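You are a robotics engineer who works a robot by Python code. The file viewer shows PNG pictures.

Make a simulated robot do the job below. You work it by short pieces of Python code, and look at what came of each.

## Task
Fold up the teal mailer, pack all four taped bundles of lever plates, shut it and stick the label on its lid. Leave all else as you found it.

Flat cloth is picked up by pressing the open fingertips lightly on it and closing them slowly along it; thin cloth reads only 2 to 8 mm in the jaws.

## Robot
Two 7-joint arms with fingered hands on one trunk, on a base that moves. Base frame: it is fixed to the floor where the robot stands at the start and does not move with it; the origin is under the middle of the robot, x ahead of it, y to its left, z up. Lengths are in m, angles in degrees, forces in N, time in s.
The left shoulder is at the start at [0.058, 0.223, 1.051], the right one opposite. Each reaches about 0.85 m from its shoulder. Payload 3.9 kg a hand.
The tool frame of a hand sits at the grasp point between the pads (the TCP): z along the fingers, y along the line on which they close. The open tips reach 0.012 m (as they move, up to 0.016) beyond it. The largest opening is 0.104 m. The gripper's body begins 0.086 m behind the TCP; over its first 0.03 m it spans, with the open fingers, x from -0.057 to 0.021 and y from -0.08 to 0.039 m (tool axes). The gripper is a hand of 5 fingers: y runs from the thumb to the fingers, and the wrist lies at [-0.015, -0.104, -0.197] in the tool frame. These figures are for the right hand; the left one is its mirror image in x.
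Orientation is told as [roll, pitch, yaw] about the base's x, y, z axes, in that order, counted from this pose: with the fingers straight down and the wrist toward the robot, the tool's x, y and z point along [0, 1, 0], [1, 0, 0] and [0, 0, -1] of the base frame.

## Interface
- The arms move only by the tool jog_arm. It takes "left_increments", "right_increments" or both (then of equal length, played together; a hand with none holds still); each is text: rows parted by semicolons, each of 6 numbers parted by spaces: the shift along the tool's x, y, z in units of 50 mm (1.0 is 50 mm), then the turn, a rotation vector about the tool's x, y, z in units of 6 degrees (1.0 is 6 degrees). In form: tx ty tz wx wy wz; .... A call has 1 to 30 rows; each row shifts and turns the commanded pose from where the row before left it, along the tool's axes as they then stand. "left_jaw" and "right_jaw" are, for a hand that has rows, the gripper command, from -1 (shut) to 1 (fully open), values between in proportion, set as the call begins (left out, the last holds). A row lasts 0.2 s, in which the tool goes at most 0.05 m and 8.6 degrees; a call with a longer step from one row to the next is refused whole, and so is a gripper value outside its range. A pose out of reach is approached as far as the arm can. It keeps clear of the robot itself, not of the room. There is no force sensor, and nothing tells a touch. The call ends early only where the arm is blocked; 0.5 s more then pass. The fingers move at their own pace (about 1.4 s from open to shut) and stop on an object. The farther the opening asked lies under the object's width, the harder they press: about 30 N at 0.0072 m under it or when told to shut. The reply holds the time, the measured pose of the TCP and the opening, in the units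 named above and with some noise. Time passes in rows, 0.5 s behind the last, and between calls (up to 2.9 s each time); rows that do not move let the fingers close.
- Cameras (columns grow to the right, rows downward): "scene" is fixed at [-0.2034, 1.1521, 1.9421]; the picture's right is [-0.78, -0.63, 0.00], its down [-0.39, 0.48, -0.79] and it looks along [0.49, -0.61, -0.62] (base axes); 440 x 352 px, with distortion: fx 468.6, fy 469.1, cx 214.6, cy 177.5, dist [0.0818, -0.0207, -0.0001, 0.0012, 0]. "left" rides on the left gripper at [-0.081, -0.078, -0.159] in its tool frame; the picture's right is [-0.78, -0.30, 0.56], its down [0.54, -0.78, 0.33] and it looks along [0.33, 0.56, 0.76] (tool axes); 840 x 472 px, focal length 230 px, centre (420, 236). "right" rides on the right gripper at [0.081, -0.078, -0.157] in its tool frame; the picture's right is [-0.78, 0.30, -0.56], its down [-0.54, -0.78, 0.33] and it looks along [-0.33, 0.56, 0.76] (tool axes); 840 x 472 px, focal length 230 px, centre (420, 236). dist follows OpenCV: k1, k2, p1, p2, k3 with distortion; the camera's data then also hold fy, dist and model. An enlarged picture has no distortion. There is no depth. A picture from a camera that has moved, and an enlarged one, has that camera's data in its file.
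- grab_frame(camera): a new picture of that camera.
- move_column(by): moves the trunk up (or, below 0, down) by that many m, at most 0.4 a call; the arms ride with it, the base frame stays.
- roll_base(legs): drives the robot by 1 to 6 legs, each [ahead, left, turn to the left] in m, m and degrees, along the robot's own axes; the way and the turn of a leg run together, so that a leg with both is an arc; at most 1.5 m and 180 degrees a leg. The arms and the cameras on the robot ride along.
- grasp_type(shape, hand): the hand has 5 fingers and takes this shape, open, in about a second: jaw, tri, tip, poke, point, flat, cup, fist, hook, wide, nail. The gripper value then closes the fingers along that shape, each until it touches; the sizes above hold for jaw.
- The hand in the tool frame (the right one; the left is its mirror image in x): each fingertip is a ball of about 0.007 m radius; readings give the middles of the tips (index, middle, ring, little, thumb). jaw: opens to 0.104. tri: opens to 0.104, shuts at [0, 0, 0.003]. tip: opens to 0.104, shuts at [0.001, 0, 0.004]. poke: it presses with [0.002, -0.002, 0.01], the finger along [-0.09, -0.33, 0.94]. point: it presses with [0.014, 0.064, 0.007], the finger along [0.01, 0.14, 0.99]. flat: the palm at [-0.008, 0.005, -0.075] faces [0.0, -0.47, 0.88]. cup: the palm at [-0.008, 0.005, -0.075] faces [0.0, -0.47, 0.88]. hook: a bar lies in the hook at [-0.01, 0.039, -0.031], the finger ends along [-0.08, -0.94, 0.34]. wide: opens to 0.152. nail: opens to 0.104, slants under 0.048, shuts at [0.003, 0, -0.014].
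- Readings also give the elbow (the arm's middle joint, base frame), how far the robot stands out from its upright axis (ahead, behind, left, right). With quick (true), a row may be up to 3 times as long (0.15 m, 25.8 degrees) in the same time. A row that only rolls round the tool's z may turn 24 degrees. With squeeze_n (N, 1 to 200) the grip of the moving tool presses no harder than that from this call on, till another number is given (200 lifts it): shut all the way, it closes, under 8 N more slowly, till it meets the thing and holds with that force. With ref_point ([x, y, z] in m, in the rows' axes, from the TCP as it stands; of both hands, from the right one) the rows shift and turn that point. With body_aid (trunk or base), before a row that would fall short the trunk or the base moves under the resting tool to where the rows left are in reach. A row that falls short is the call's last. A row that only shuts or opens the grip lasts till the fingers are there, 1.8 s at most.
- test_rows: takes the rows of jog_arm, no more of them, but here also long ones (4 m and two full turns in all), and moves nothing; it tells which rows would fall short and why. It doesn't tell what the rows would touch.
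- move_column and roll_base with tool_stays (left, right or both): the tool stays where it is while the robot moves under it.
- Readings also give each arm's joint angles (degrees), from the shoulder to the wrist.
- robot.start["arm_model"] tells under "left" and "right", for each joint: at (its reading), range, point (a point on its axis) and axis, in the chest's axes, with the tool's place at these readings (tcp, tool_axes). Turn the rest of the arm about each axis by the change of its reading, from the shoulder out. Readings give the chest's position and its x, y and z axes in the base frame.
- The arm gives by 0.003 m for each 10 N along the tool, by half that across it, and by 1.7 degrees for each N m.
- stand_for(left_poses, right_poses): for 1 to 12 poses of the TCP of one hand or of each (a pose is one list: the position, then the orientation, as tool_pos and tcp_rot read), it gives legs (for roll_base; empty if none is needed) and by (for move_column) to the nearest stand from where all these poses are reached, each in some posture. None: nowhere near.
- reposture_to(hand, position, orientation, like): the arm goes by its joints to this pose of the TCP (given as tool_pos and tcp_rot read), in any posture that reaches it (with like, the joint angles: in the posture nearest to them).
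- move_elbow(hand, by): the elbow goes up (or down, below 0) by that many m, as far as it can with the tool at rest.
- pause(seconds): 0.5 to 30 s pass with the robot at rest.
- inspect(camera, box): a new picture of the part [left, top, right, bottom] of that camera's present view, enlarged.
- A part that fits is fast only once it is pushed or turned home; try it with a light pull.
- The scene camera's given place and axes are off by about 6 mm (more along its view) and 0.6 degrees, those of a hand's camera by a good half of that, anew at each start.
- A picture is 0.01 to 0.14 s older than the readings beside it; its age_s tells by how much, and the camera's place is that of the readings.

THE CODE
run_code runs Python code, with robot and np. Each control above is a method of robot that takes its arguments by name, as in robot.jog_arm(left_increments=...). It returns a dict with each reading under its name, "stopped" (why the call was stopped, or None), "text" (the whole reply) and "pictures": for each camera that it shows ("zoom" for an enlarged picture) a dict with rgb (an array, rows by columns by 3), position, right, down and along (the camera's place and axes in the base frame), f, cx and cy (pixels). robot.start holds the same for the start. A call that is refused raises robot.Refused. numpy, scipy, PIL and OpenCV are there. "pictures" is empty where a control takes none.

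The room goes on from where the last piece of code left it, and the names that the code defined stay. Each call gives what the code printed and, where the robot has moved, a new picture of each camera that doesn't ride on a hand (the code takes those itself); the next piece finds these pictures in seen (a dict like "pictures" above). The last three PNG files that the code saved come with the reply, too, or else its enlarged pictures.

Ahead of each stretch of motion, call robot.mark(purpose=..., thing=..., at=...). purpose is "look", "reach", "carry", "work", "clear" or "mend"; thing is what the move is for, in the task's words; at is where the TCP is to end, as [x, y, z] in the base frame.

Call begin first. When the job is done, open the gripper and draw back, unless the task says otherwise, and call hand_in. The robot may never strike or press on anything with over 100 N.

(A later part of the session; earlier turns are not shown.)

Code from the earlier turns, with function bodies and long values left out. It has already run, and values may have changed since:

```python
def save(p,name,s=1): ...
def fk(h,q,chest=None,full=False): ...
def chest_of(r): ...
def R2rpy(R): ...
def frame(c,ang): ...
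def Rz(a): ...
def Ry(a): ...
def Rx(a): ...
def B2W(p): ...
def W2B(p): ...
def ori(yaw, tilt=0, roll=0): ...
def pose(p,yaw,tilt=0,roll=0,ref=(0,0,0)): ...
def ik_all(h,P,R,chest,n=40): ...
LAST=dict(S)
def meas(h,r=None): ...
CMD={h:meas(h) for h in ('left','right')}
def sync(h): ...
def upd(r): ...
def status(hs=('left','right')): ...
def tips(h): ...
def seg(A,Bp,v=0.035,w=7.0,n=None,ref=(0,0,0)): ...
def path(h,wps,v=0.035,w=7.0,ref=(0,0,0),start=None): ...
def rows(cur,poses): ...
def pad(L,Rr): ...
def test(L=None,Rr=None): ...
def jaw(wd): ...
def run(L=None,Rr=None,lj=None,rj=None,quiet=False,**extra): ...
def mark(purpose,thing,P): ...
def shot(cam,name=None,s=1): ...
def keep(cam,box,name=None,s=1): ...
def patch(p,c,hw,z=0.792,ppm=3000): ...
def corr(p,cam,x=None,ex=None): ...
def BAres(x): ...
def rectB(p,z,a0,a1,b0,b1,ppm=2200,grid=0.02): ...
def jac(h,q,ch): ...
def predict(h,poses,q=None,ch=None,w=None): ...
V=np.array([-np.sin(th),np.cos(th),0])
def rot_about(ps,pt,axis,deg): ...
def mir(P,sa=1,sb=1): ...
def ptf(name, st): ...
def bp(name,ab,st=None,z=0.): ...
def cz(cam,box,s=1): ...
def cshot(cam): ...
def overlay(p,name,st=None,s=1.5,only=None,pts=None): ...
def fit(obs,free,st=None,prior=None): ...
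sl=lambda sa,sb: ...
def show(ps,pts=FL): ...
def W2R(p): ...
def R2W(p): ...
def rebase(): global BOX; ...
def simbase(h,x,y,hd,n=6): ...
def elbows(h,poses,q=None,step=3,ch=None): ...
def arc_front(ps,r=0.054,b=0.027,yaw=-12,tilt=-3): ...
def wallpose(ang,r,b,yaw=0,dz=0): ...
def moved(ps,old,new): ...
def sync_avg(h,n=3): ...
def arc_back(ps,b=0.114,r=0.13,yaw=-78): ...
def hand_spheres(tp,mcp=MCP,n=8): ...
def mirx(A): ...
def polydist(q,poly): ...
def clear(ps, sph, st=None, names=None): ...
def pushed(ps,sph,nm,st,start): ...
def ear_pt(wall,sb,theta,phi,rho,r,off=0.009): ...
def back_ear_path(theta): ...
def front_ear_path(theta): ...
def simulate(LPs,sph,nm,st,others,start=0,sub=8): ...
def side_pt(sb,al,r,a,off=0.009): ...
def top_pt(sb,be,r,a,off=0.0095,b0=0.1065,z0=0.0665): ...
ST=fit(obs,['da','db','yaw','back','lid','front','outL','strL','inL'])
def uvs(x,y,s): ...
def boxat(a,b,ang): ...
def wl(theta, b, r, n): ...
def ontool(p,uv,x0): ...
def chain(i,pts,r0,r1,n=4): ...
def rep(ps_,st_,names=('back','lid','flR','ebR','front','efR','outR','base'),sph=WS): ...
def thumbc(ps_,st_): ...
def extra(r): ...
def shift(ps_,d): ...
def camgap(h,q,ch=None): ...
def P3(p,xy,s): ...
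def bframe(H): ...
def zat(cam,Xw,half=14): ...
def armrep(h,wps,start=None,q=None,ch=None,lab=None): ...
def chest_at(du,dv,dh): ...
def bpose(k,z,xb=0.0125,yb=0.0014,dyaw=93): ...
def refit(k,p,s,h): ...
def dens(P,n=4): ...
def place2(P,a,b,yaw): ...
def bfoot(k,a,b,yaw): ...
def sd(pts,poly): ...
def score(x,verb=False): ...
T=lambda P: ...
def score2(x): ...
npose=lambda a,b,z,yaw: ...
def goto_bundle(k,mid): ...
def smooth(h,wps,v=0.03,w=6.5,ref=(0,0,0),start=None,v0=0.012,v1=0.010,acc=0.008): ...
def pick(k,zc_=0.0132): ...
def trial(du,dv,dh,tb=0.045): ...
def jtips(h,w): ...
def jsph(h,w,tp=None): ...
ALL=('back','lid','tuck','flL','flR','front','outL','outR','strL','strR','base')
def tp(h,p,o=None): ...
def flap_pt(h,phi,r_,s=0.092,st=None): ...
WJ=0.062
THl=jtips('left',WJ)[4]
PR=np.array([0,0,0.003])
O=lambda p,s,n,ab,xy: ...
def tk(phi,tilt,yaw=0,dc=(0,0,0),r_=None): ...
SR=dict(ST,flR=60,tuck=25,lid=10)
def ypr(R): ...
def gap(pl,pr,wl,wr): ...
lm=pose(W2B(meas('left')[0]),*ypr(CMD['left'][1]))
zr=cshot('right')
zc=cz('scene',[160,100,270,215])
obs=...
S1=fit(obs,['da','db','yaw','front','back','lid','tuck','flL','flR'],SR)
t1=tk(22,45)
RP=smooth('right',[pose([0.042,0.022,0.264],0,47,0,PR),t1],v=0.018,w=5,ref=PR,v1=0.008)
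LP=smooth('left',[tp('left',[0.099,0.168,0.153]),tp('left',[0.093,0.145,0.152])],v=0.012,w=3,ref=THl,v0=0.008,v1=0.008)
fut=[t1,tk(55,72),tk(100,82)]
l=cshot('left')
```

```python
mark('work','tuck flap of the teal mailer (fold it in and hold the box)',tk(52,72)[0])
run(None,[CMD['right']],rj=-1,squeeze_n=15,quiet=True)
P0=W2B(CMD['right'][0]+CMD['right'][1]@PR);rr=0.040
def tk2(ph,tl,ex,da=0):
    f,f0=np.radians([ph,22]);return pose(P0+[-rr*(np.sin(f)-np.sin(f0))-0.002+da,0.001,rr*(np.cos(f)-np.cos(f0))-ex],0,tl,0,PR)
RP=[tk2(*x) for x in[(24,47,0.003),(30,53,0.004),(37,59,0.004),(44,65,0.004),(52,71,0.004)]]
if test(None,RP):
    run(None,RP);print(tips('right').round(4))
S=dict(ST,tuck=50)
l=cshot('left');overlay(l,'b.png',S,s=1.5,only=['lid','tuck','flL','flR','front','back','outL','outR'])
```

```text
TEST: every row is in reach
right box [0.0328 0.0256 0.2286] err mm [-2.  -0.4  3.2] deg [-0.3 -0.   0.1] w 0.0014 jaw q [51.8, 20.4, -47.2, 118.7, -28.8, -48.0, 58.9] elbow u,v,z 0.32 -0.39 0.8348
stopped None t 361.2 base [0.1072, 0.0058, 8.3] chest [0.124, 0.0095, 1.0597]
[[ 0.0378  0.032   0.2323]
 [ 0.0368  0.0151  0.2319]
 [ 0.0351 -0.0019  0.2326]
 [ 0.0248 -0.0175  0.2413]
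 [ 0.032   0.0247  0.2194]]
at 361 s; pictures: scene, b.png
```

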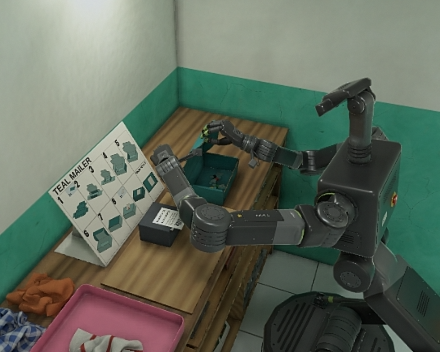

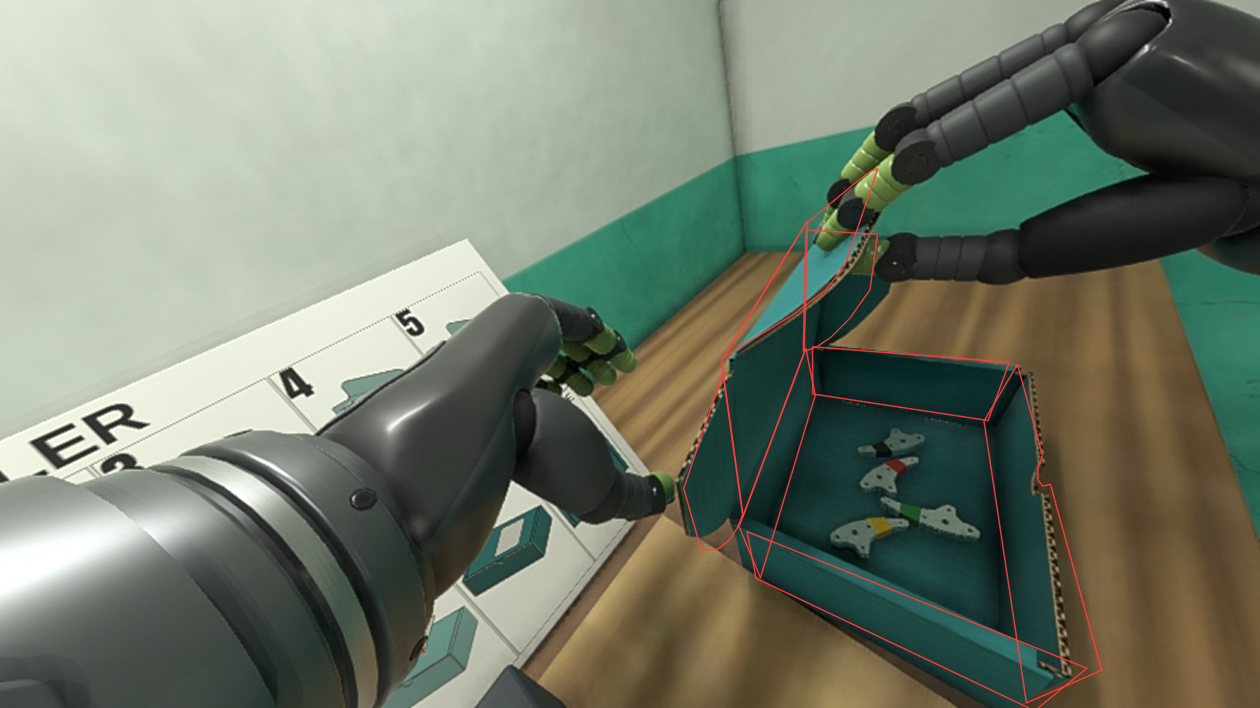

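```python
save(l,'a.png',1.5)
zr=cshot('right');save(zr,'b.png',1.5)
zc=cz('scene',[170,110,260,215]);save(zc,'c.png',2.3)
```

```text
at 361 s; pictures: a.png, b.png, c.png
```

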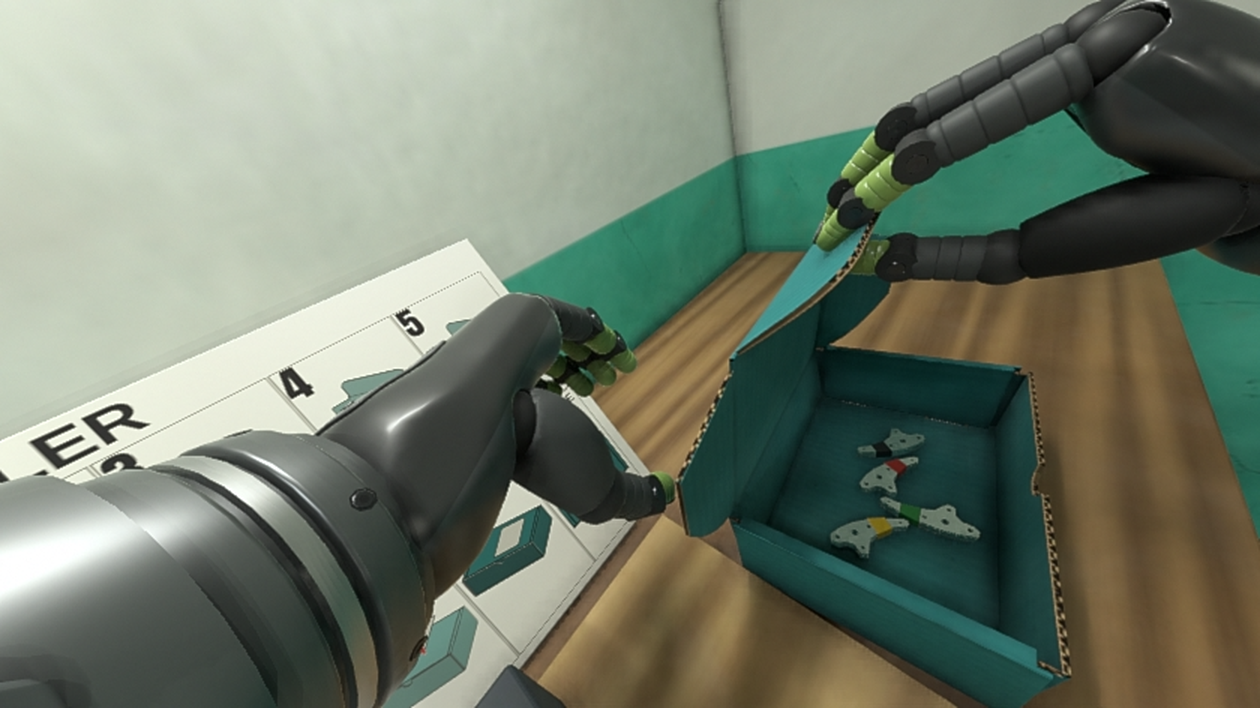

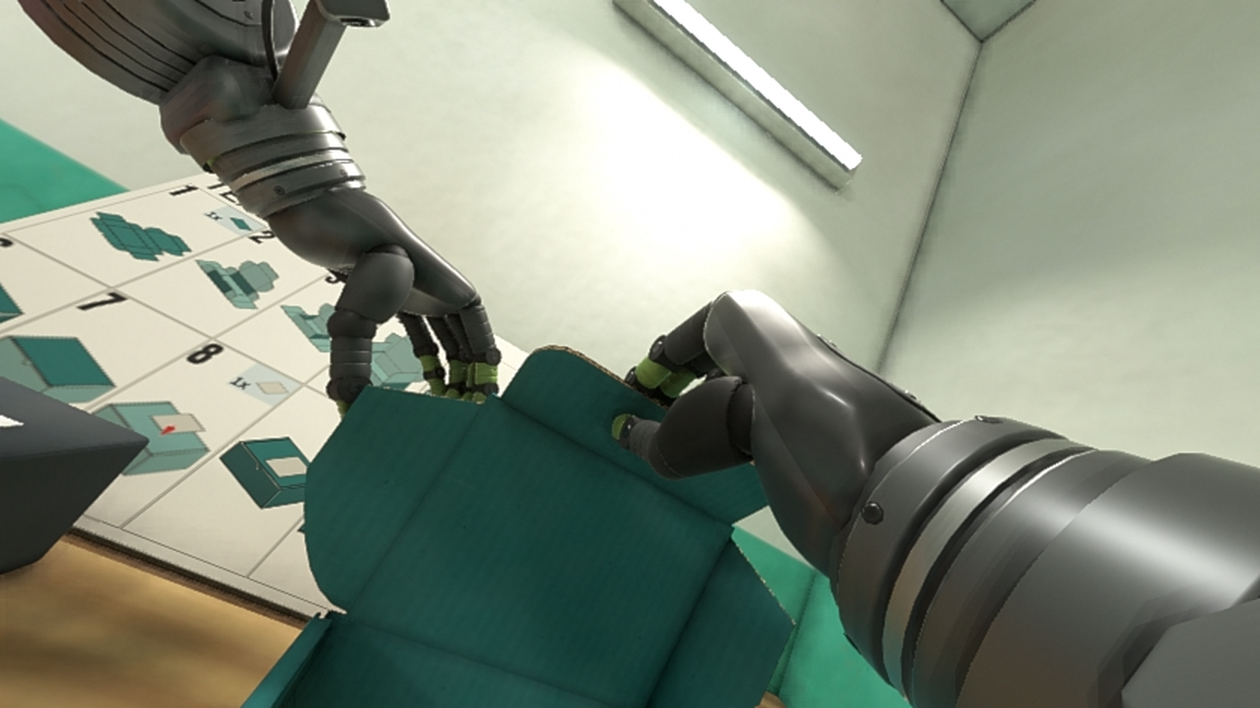

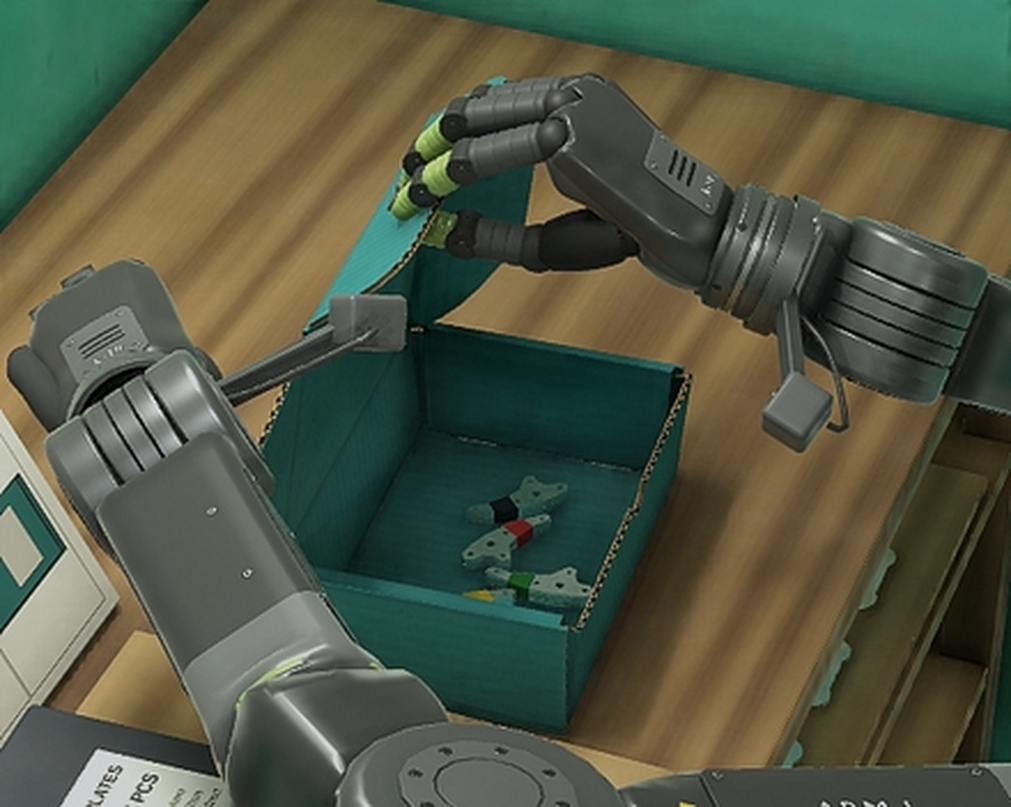

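```python
obs=[O(l,1.5,'front',(-0.1355,0.1055),(1069,674)),O(l,1.5,'front',(-0.1355,-0.1055),(1031,373)),O(l,1.5,'lid',(0.27,0.0975),(731,357)),O(l,1.5,'flL',(0.246,0.1535),(677,482)),O(l,1.5,'flL',(0.195,0.1535),(688,535)),O(l,1.5,'back',(0.1345,0.1055),(729,517)),O(l,1.5,'back',(0.1345,-0.1055),(822,349)),O(l,1.5,'tuck',(0.3295,0.075),(862,250)),
O(zr,1.5,'flL',(0.246,0.1535),(366,386)),O(zr,1.5,'flL',(0.195,0.1535),(308,466)),O(zr,1.5,'lid',(0.27,0.0975),(490,395)),O(zr,1.5,'back',(0.1345,0.1055),(330,611)),O(zr,1.5,'flR',(0.246,-0.1535),(794,624)),O(zr,1.5,'lid',(0.27,-0.0975),(734,527)),O(zr,1.5,'tuck',(0.3295,0.075),(563,347)),
O(zc,2.3,'lid',(0.27,0.0975),(305,333)),O(zc,2.3,'base',(-0.0695,0.1085),(567,734)),O(zc,2.3,'front',(-0.1355,-0.1055),(689,376)),O(zc,2.3,'front',(-0.1355,0.1055),(580,629)),O(zc,2.3,'back',(0.1345,-0.1055),(417,328))]
S1=fit(obs,['da','db','dz','pitch','roll','yaw','back','lid','tuck','flL','flR'],dict(ST,tuck=47))
ST.update(S1);ST.update(dz=0,pitch=0,roll=0);rebase();print(bp('lid',[(0.1345,0.0),(0.27,0.0)]),bp('tuck',[(0.3295,0.0)]))
print(W2B(CMD['left'][0]+CMD['left'][1]@THl),tips('left')[4],ypr(CMD['left'][1]),ypr(CMD['right'][1]))
o0=ypr(CMD['left'][1])
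LP=[tp('left',flap_pt('left',ph,0.046-0.013*ph/107,0.086)+[-0.001,0,0.001],(-o0[0]+(45+o0[0])*ph/110,25,25)) for ph in(5,15,26,37,48,60,72,85,97,107,113)]
simulate(LP,jsph('left',WJ),'flL',ST,('lid','tuck','back','outL','strL'),start=0)
print([gap(p_,CMD['right'],WJ,0) for p_ in LP[-3:]]);test(LP)
```

```text
{'da': 0.0027, 'db': 0.0045, 'dz': 0.0007, 'pitch': 0.4, 'roll': 0.2, 'yaw': -4.8, 'back': 85.7, 'lid': 10.3, 'tuck': 42.1, 'flL': 0.7, 'flR': 71.6} res mm [2.9 0.7 0.6 1.  1.4 0.7 5.6 3.7 4.  3.1 1.4 5.  0.1 3.4 6.2 2.  2.  2.6 1.  2.6]
box in room [0.021  0.1643 0.    ] 4.3
[[0.0732 0.     0.0659]
 [0.059  0.     0.2007]] [[0.0152 0.     0.2397]]
[0.0783 0.1476 0.152 ] [0.0811 0.1459 0.1501] [-40.2  25.  -25. ] [ 4.8 71.  -0. ]
flL 0 finger 4 side 1.0 gap -9.1 at [0.228 0.15 ] | zmin 0.145 {}
flL 3 finger 4 side 1.0 gap -5.8 at [0.222 0.142] | zmin 0.145 {}
flL 3 finger 4 side 1.0 gap 2.2 at [0.222 0.14 ] | zmin 0.144 {}
flL 3 finger 4 side 1.0 gap 9.3 at [0.222 0.136] | zmin 0.143 {}
flL 3 finger 4 side 1.0 gap 15.4 at [0.222 0.131] | zmin 0.142 {}
flL 3 finger 4 side 1.0 gap 20.7 at [0.222 0.125] | zmin 0.142 {'lid': (11, 0)}
flL 3 finger 4 side 1.0 gap 24.3 at [0.222 0.118] | zmin 0.142 {'lid': (7, 0)}
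flL 3 finger 4 side 1.0 gap 26.5 at [0.222 0.11 ] | zmin 0.141 {'lid': (5, 0), 'tuck': (10, 0)}
flL 3 finger 4 side 1.0 gap 26.4 at [0.261 0.131] | zmin 0.141 {'lid': (5, 0), 'tuck': (10, 0)}
flL 3 finger 4 side 1.0 gap 25.0 at [0.261 0.125] | zmin 0.142 {'lid': (5, 0), 'tuck': (11, 0)}
flL 3 finger 4 side 1.0 gap 23.8 at [0.261 0.122] | zmin 0.142 {'lid': (6, 0), 'tuck': (11, 0)}
[0.04, 0.038, 0.038]
TEST: every row is in reach
at 361 s; pictures: scene
```

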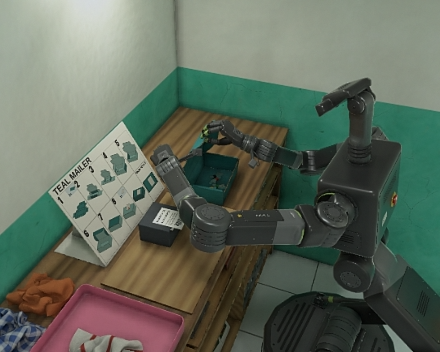

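```python
mark('work','left side flap of the lid (fold it in)',LP[-1][0])
LPa=LP
run(LPa[:6],None);status(['right'])
S=dict(ST,flL=58)
l=cshot('left');overlay(l,'a.png',S,s=1.5,only=['lid','tuck','flL','flR','front','back','outL','outR'])
zr=cshot('right');overlay(zr,'b.png',S,s=1.5,only=['lid','tuck','flL','flR','back'])
```

```text
left box [0.0606 0.1024 0.1683] err mm [-0.   1.9  0.4] deg [ 0.1 -0.2 -0.1] w 0.0613 jaw q [123.3, 46.1, -117.8, 98.1, 123.4, -12.2, 4.6] elbow u,v,z 0.45 0.37 1.1405
stopped None t 362.9 base [0.1073, 0.0058, 8.3] chest [0.1266, 0.0112, 1.0566]
right box [0.0272 0.0244 0.2284] err mm [-3.   0.3  3. ] deg [-0.2  0.1 -0. ] w 0.0006 jaw q [52.1, 20.5, -47.2, 119.2, -28.3, -48.3, 58.7] elbow u,v,z 0.32 -0.39 0.8325
stopped None t 362.9 base [0.1073, 0.0058, 8.3] chest [0.1266, 0.0112, 1.0566]
at 363 s; pictures: scene, a.png, b.png
```

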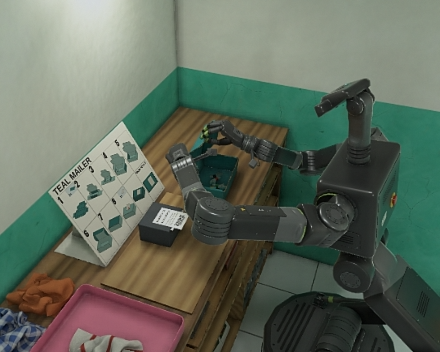

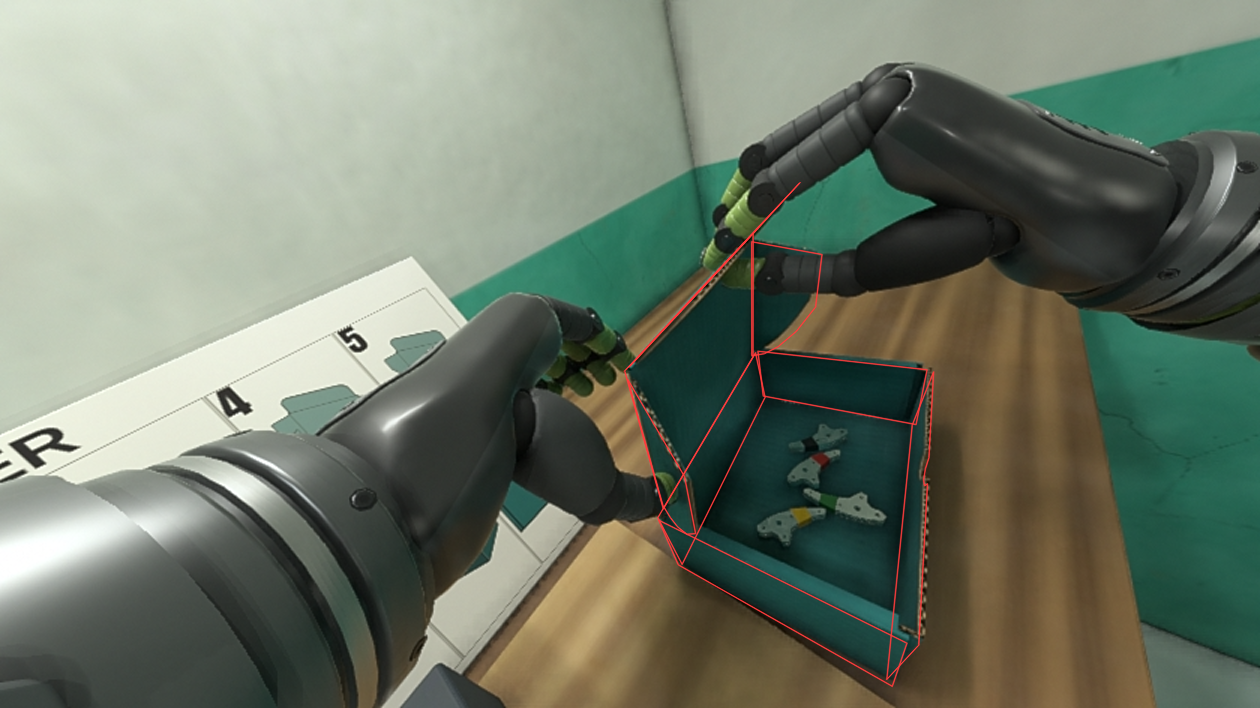

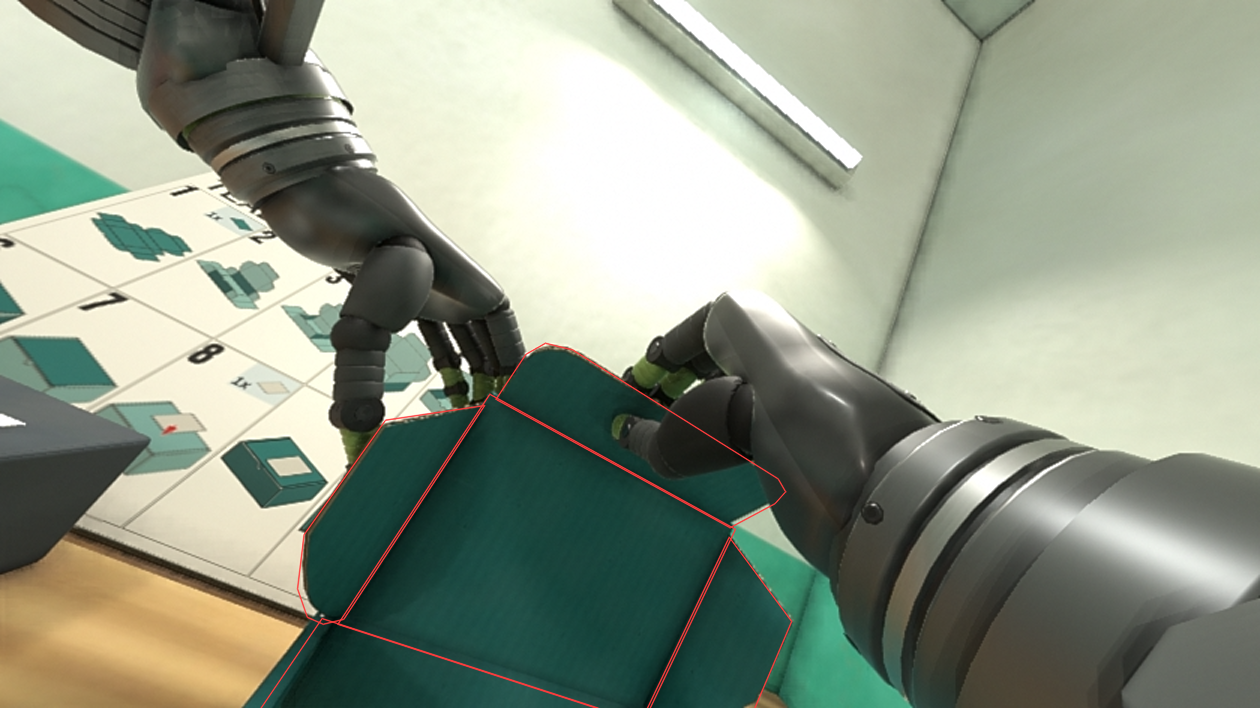

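```python
back=[tp('left',flap_pt('left',ph,r_,0.088)) for ph,r_ in[(100,0.034),(82,0.035),(68,0.036),(60,0.036)]]
run(LPa[6:]+[LPa[-1]]+back,None);status(['right'])
S=dict(ST,flL=60)
l=cshot('left');overlay(l,'a.png',S,s=1.5,only=['lid','tuck','flL','flR','front','back','outL','outR'])
zr=cshot('right');overlay(zr,'b.png',S,s=1.5,only=['lid','tuck','flL','flR','back'])
```

```text
left box [0.0657 0.0967 0.171 ] err mm [ 2.8 -1.5  1.8] deg [-0.1  0.1 -0.2] w 0.0612 jaw q [116.9, 46.0, -110.7, 94.4, 127.3, -16.9, -2.9] elbow u,v,z 0.46 0.37 1.1241
stopped None t 366.4 base [0.1072, 0.0058, 8.3] chest [0.1239, 0.0107, 1.0628]
right box [0.0273 0.0249 0.2284] err mm [-3.   0.8  3. ] deg [-0.3  0.1 -0. ] w 0.0008 jaw q [51.0, 20.4, -47.3, 118.4, -29.4, -47.5, 59.4] elbow u,v,z 0.32 -0.39 0.8348
stopped None t 366.4 base [0.1072, 0.0058, 8.3] chest [0.1239, 0.0107, 1.0628]
at 366 s; pictures: scene, a.png, b.png
```

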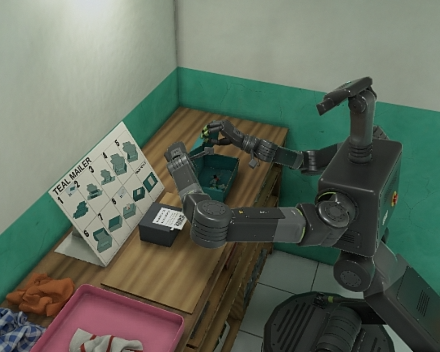

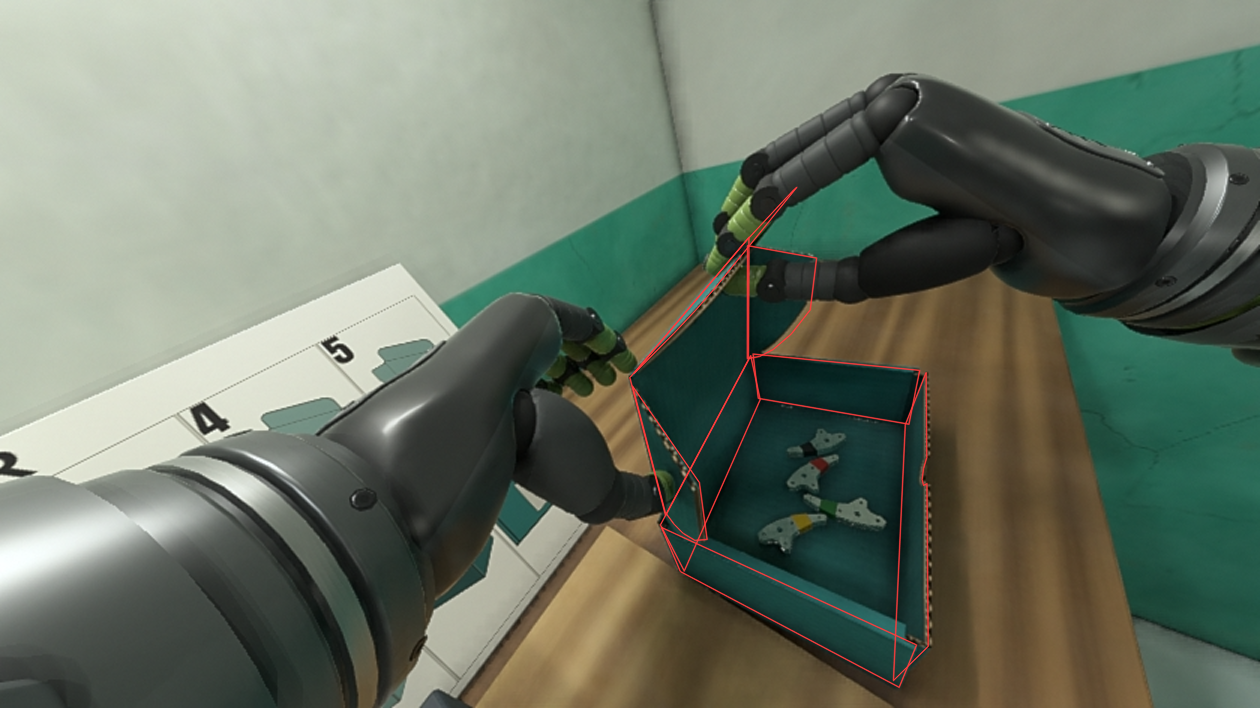

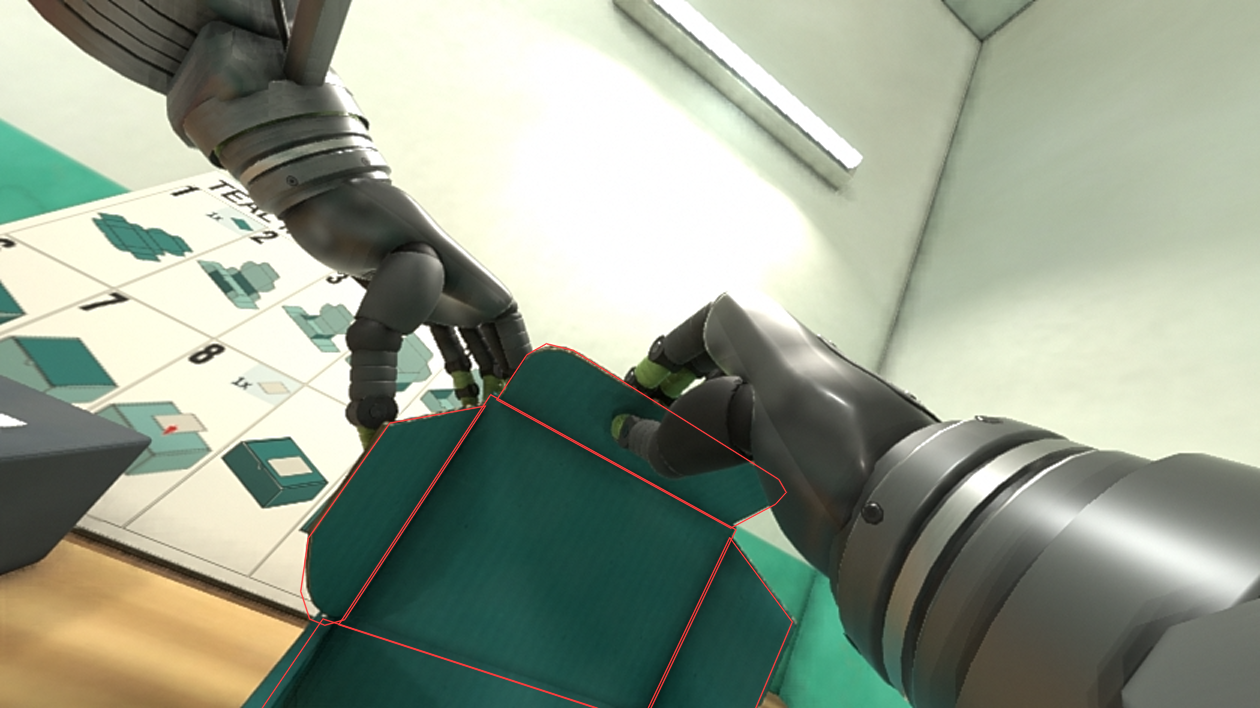

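```python
ST.update(flL=60,flR=66)
Pn=W2B(CMD['right'][0]+CMD['right'][1]@PR);print(Pn)
C_=np.array([0.064,Pn[1],0.1985]);rT=0.0395
RP=[tk(ph,tl,4) for ph,tl in[(57,75),(65,79),(74,82),(84,84),(94,84),(104,84),(110,84)]]
print([W2B(P+R@PR).round(4).tolist() for P,R in RP])
rep(RP[-1],dict(ST,tuck=102),('front','flL','flR','strL','strR','lid'),jsph('right',0.002));Q=elbows('right',RP,step=3);print(gap(CMD['left'],RP[-1],WJ,0))
if test(None,RP):
    mark('work','tuck flap of the teal mailer (fold it in)',RP[-1][0])
    run(None,RP[:5],rj=-0.99,squeeze_n=5);print(tips('right').round(4))
S=dict(ST,tuck=88)
l=cshot('left');overlay(l,'a.png',S,s=1.5,only=['lid','tuck','flL','flR','front','back','outL','outR'])
```

```text
[0.0331 0.0244 0.2244]
[[0.0309, 0.0244, 0.22], [0.0282, 0.0244, 0.2152], [0.026, 0.0244, 0.2094], [0.0247, 0.0244, 0.2026], [0.0246, 0.0244, 0.1957], [0.0257, 0.0244, 0.1889], [0.0269, 0.0244, 0.185]]
zmin 0.062 {}
r 0 [ 46.  19. -46. 116. -39. -42.  64.] elbow uvz 0.31 -0.38 0.82 wrist 0.47 -0.17 0.97
r 3 [ 36.  14. -40. 112. -67. -29.  81.] elbow uvz 0.27 -0.34 0.78 wrist 0.47 -0.17 0.92
r 6 [ 33.  13. -39. 110. -73. -26.  86.] elbow uvz 0.26 -0.34 0.77 wrist 0.48 -0.17 0.9
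0.053
TEST: every row is in reach
right box [0.0181 0.0246 0.1972] err mm [-3.5  0.5  1.1] deg [0. 0. 0.] w 0.0017 jaw q [35.5, 14.0, -40.5, 112.9, -67.2, -29.2, 80.9] elbow u,v,z 0.26 -0.35 0.77
stopped None t 367.9 base [0.1072, 0.0058, 8.3] chest [0.1234, 0.0101, 1.0606]
[[ 0.0213  0.0301  0.2026]
 [ 0.0226  0.014   0.2012]
 [ 0.0212 -0.0034  0.2031]
 [ 0.0082 -0.0186  0.2043]
 [ 0.0203  0.0259  0.1865]]
at 368 s; pictures: scene, a.png
```

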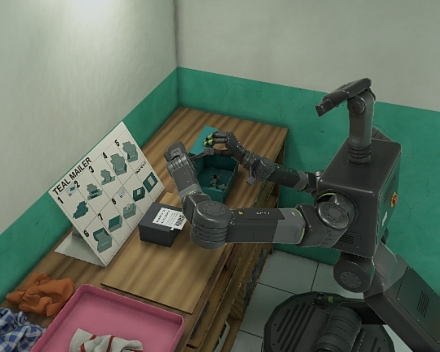

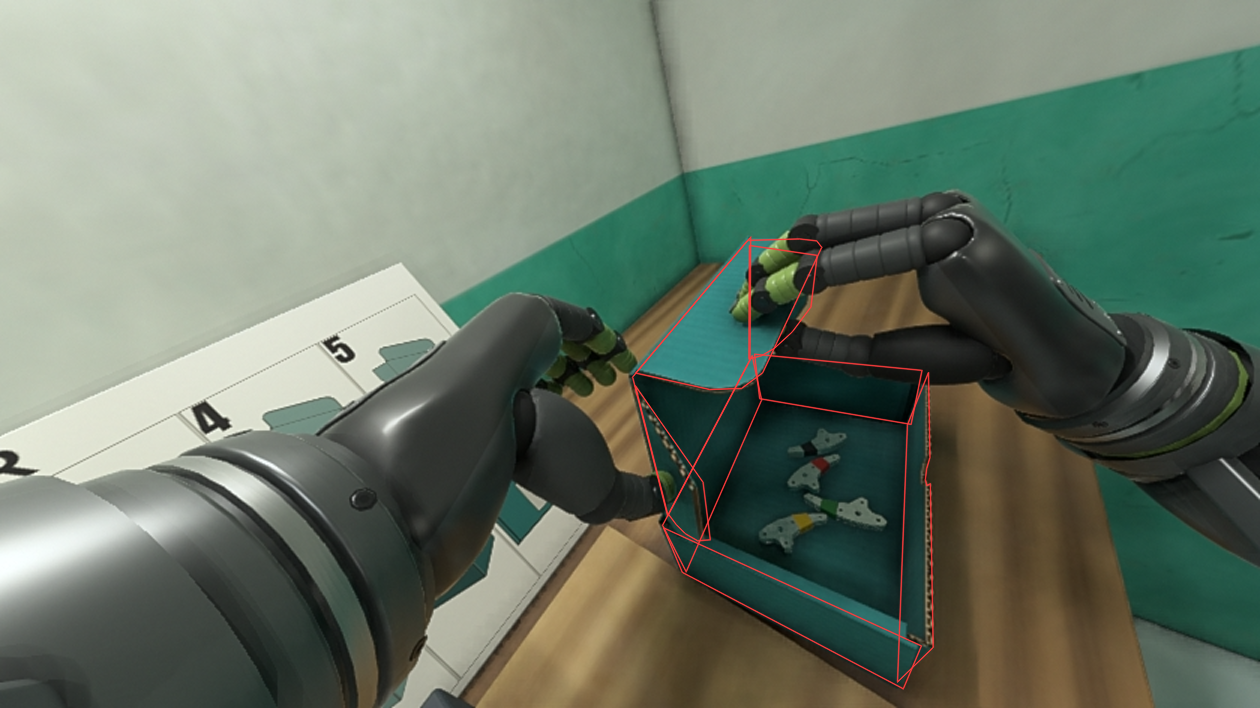

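```python
RP=[tk(ph,tl,4,dc=(0.002,0,0)) for ph,tl in[(103,84),(111,85),(117,85)]]
rep(RP[-1],dict(ST,tuck=110),('front','flL','flR','strL','strR','lid'),jsph('right',0.002))
run(None,RP);l=cshot('left');overlay(l,'a.png',dict(ST,tuck=110),s=1.5,only=['lid','tuck','flL','flR','front','back','outL','outR'])
SR=dict(ST,tuck=58,lid=9,flR=62)
o1=tk(100,82,4,dc=(-0.003,0,0));o2=tk(80,78,4,dc=(-0.008,0,0.002));o3=tk(62,73,4,dc=(-0.016,0,0.005))
RP=[o1,o2,o3]+smooth('right',[pose([-0.022,0.005,0.24],6,64,2),pose([-0.01,-0.075,0.255],20,47,10),pose([0.045,-0.135,0.225],37,32,20),tp('right',flap_pt('right',45,0.042,0.094,SR)),tp('right',flap_pt('right',56,0.037,0.088,SR))],v=0.03,w=7,start=o3,v1=0.008)
for i,p_ in enumerate(RP): print(i,gap(CMD['left'],p_,WJ,WJ),end=' ');rep(p_,SR,ALL,jsph('right',min(WJ,0.015*(i+1))))
Q=elbows('right',RP,step=3);print([camgap('right',q) for q in Q]);test(None,RP)
```

```text
zmin 0.054 {}
right box [0.025  0.0243 0.1866] err mm [-2.8  0.2  5.8] deg [-0.2 -0.5  0. ] w 0.001 jaw q [33.8, 12.1, -39.1, 109.4, -77.4, -26.1, 89.3] elbow u,v,z 0.26 -0.33 0.7652
stopped None t 369.1 base [0.1072, 0.0058, 8.3] chest [0.123, 0.0098, 1.0607]
0 0.063 zmin 0.076 {'tuck': (np.float64(-4.3), 1, 1)}
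1 0.07 zmin 0.107 {'tuck': (np.float64(-2.7), 0, -1)}
2 0.075 zmin 0.141 {}
3 0.084 zmin 0.154 {}
4 0.101 zmin 0.176 {}
5 0.116 zmin 0.199 {}
6 0.129 zmin 0.206 {}
7 0.141 zmin 0.212 {}
8 0.151 zmin 0.216 {}
9 0.158 zmin 0.218 {}
10 0.164 zmin 0.216 {}
11 0.169 zmin 0.211 {}
12 0.174 zmin 0.204 {}
13 0.174 zmin 0.195 {}
14 0.159 zmin 0.175 {}
15 0.143 zmin 0.159 {}
16 0.132 zmin 0.148 {'flR': (np.float64(8.7), 4, -1)}
17 0.126 zmin 0.144 {'flR': (np.float64(2.3), 4, -1)}
r 0 [ 35.  13. -39. 113. -62. -28.  76.] elbow uvz 0.26 -0.34 0.77 wrist 0.47 -0.17 0.92
r 3 [ 47.  21. -44. 124. -28. -48.  55.] elbow uvz 0.3 -0.39 0.82 wrist 0.44 -0.18 0.99
r 6 [ 58.  39. -40. 129.  13. -50.  50.] elbow uvz 0.29 -0.48 0.89 wrist 0.43 -0.27 1.06
r 9 [ 79.  55. -53. 111.  72. -30.  21.] elbow uvz 0.27 -0.54 1.0 wrist 0.49 -0.37 1.11
r 12 [ 86.  45. -54.  77. 119. -53. -28.] elbow uvz 0.32 -0.51 1.01 wrist 0.59 -0.45 1.13
r 15 [ 91.  28. -56.  45. 124. -76. -43.] elbow uvz 0.39 -0.44 1.03 wrist 0.68 -0.45 1.1
r 17 [ 91.  26. -57.  42. 124. -77. -45.] elbow uvz 0.4 -0.43 1.02 wrist 0.69 -0.44 1.08
[0.107, 0.107, 0.107, 0.107, 0.107, 0.107, 0.107, 0.107, 0.107, 0.107, 0.107, 0.107, 0.107, 0.103, 0.098, 0.093, 0.089, 0.091]
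TEST: every row is in reach
at 369 s; pictures: scene, a.png
```

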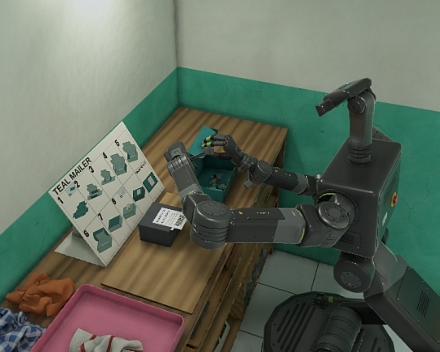

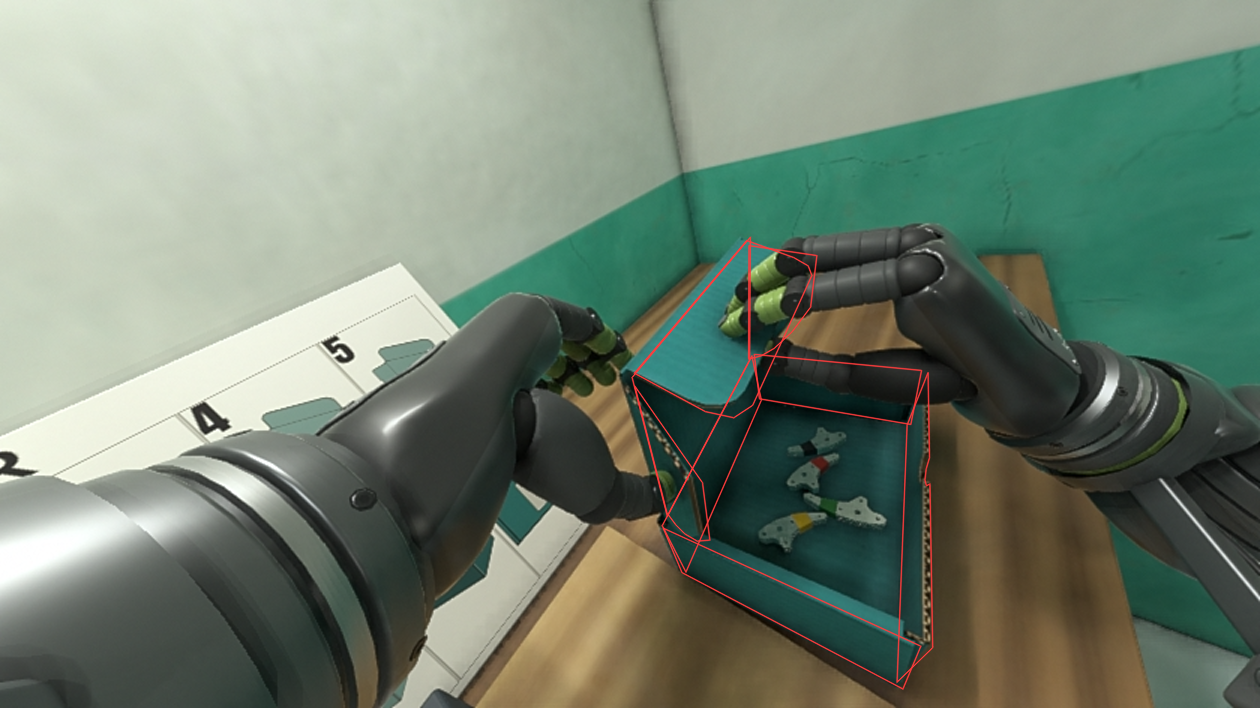

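```python
RP=[o1,o2,o3]+smooth('right',[pose([-0.014,0.015,0.245],4,60,0),pose([0.008,-0.035,0.27],9,46,5),pose([0.045,-0.115,0.245],25,34,15),tp('right',flap_pt('right',45,0.042,0.098,SR),(41,26,23)),tp('right',flap_pt('right',56,0.037,0.088,SR))],v=0.03,w=7,start=o3,v1=0.008)
for i,p_ in enumerate(RP): print(i,end=' ');rep(p_,SR,ALL,jsph('right',min(WJ,0.015*(i+1))))
Q=elbows('right',RP,step=2)
if test(None,RP) and min(fk('right',q,chest_of(LAST),True)[2][3]@V for q in Q)>-0.53:
    mark('reach','right side flap of the lid',RP[-1][0])
    run(None,RP,rj=jaw(WJ),squeeze_n=15)
    l=cshot('left');overlay(l,'a.png',SR,s=1.5,only=['lid','tuck','flL','flR','front','back','outL','outR'])
    zr=cshot('right');overlay(zr,'b.png',SR,s=1.5,only=['lid','tuck','flL','flR','front','back','outL','outR'])
    zc=cz('scene',[170,110,260,215]);overlay(zc,'c.png',SR,s=2.3,only=['lid','tuck','flL','flR','front','back','outL','outR'])
```

```text
0 zmin 0.076 {'tuck': (np.float64(-4.3), 1, 1)}
1 zmin 0.107 {'tuck': (np.float64(-2.7), 0, -1)}
2 zmin 0.141 {}
3 zmin 0.156 {}
4 zmin 0.181 {}
5 zmin 0.203 {}
6 zmin 0.218 {}
7 zmin 0.230 {}
8 zmin 0.233 {}
9 zmin 0.230 {'tuck': (np.float64(9.2), 4, -1)}
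10 zmin 0.225 {}
11 zmin 0.217 {}
12 zmin 0.207 {}
13 zmin 0.189 {}
14 zmin 0.168 {'flR': (np.float64(10.5), 4, -1)}
15 zmin 0.154 {'flR': (np.float64(10.5), 4, -1)}
16 zmin 0.147 {'flR': (np.float64(5.9), 4, -1)}
17 zmin 0.144 {'flR': (np.float64(2.3), 4, -1)}
r 0 [ 35.  13. -39. 113. -62. -28.  76.] elbow uvz 0.26 -0.34 0.77 wrist 0.47 -0.17 0.92
r 2 [ 45.  18. -44. 121. -34. -45.  57.] elbow uvz 0.3 -0.37 0.81 wrist 0.45 -0.17 0.98
r 4 [ 51.  21. -45. 127. -20. -58.  50.] elbow uvz 0.32 -0.39 0.83 wrist 0.43 -0.18 1.02
r 6 [ 62.  26. -39. 127.   8. -67.  44.] elbow uvz 0.34 -0.42 0.89 wrist 0.43 -0.22 1.09
r 8 [ 70.  34. -35. 116.  39. -61.  34.] elbow uvz 0.34 -0.47 0.93 wrist 0.48 -0.29 1.14
r 10 [ 74.  40. -35.  99.  71. -53.  10.] elbow uvz 0.32 -0.49 0.96 wrist 0.53 -0.37 1.14
r 12 [ 78.  36. -35.  80.  93. -61. -13.] elbow uvz 0.34 -0.48 0.97 wrist 0.59 -0.42 1.14
r 14 [ 81.  28. -36.  59. 103. -73. -31.] elbow uvz 0.38 -0.44 0.98 wrist 0.65 -0.44 1.11
r 16 [ 85.  22. -37.  44. 106. -82. -40.] elbow uvz 0.4 -0.41 1.0 wrist 0.69 -0.44 1.09
r 17 [ 86.  21. -37.  42. 106. -84. -42.] elbow uvz 0.4 -0.41 1.0 wrist 0.69 -0.44 1.08
TEST: every row is in reach
right box [ 0.0663 -0.1016  0.1698] err mm [ 0.5 -1.  -0.3] deg [-0.   0.1  0.2] w 0.0624 jaw q [84.7, 21.1, -33.9, 44.2, 103.4, -84.7, -39.9] elbow u,v,z 0.4 -0.41 0.9919
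stopped None t 373.1 base [0.1072, 0.0058, 8.3] chest [0.1257, 0.0112, 1.0598]
at 373 s; pictures: scene, a.png, b.png, c.png
```

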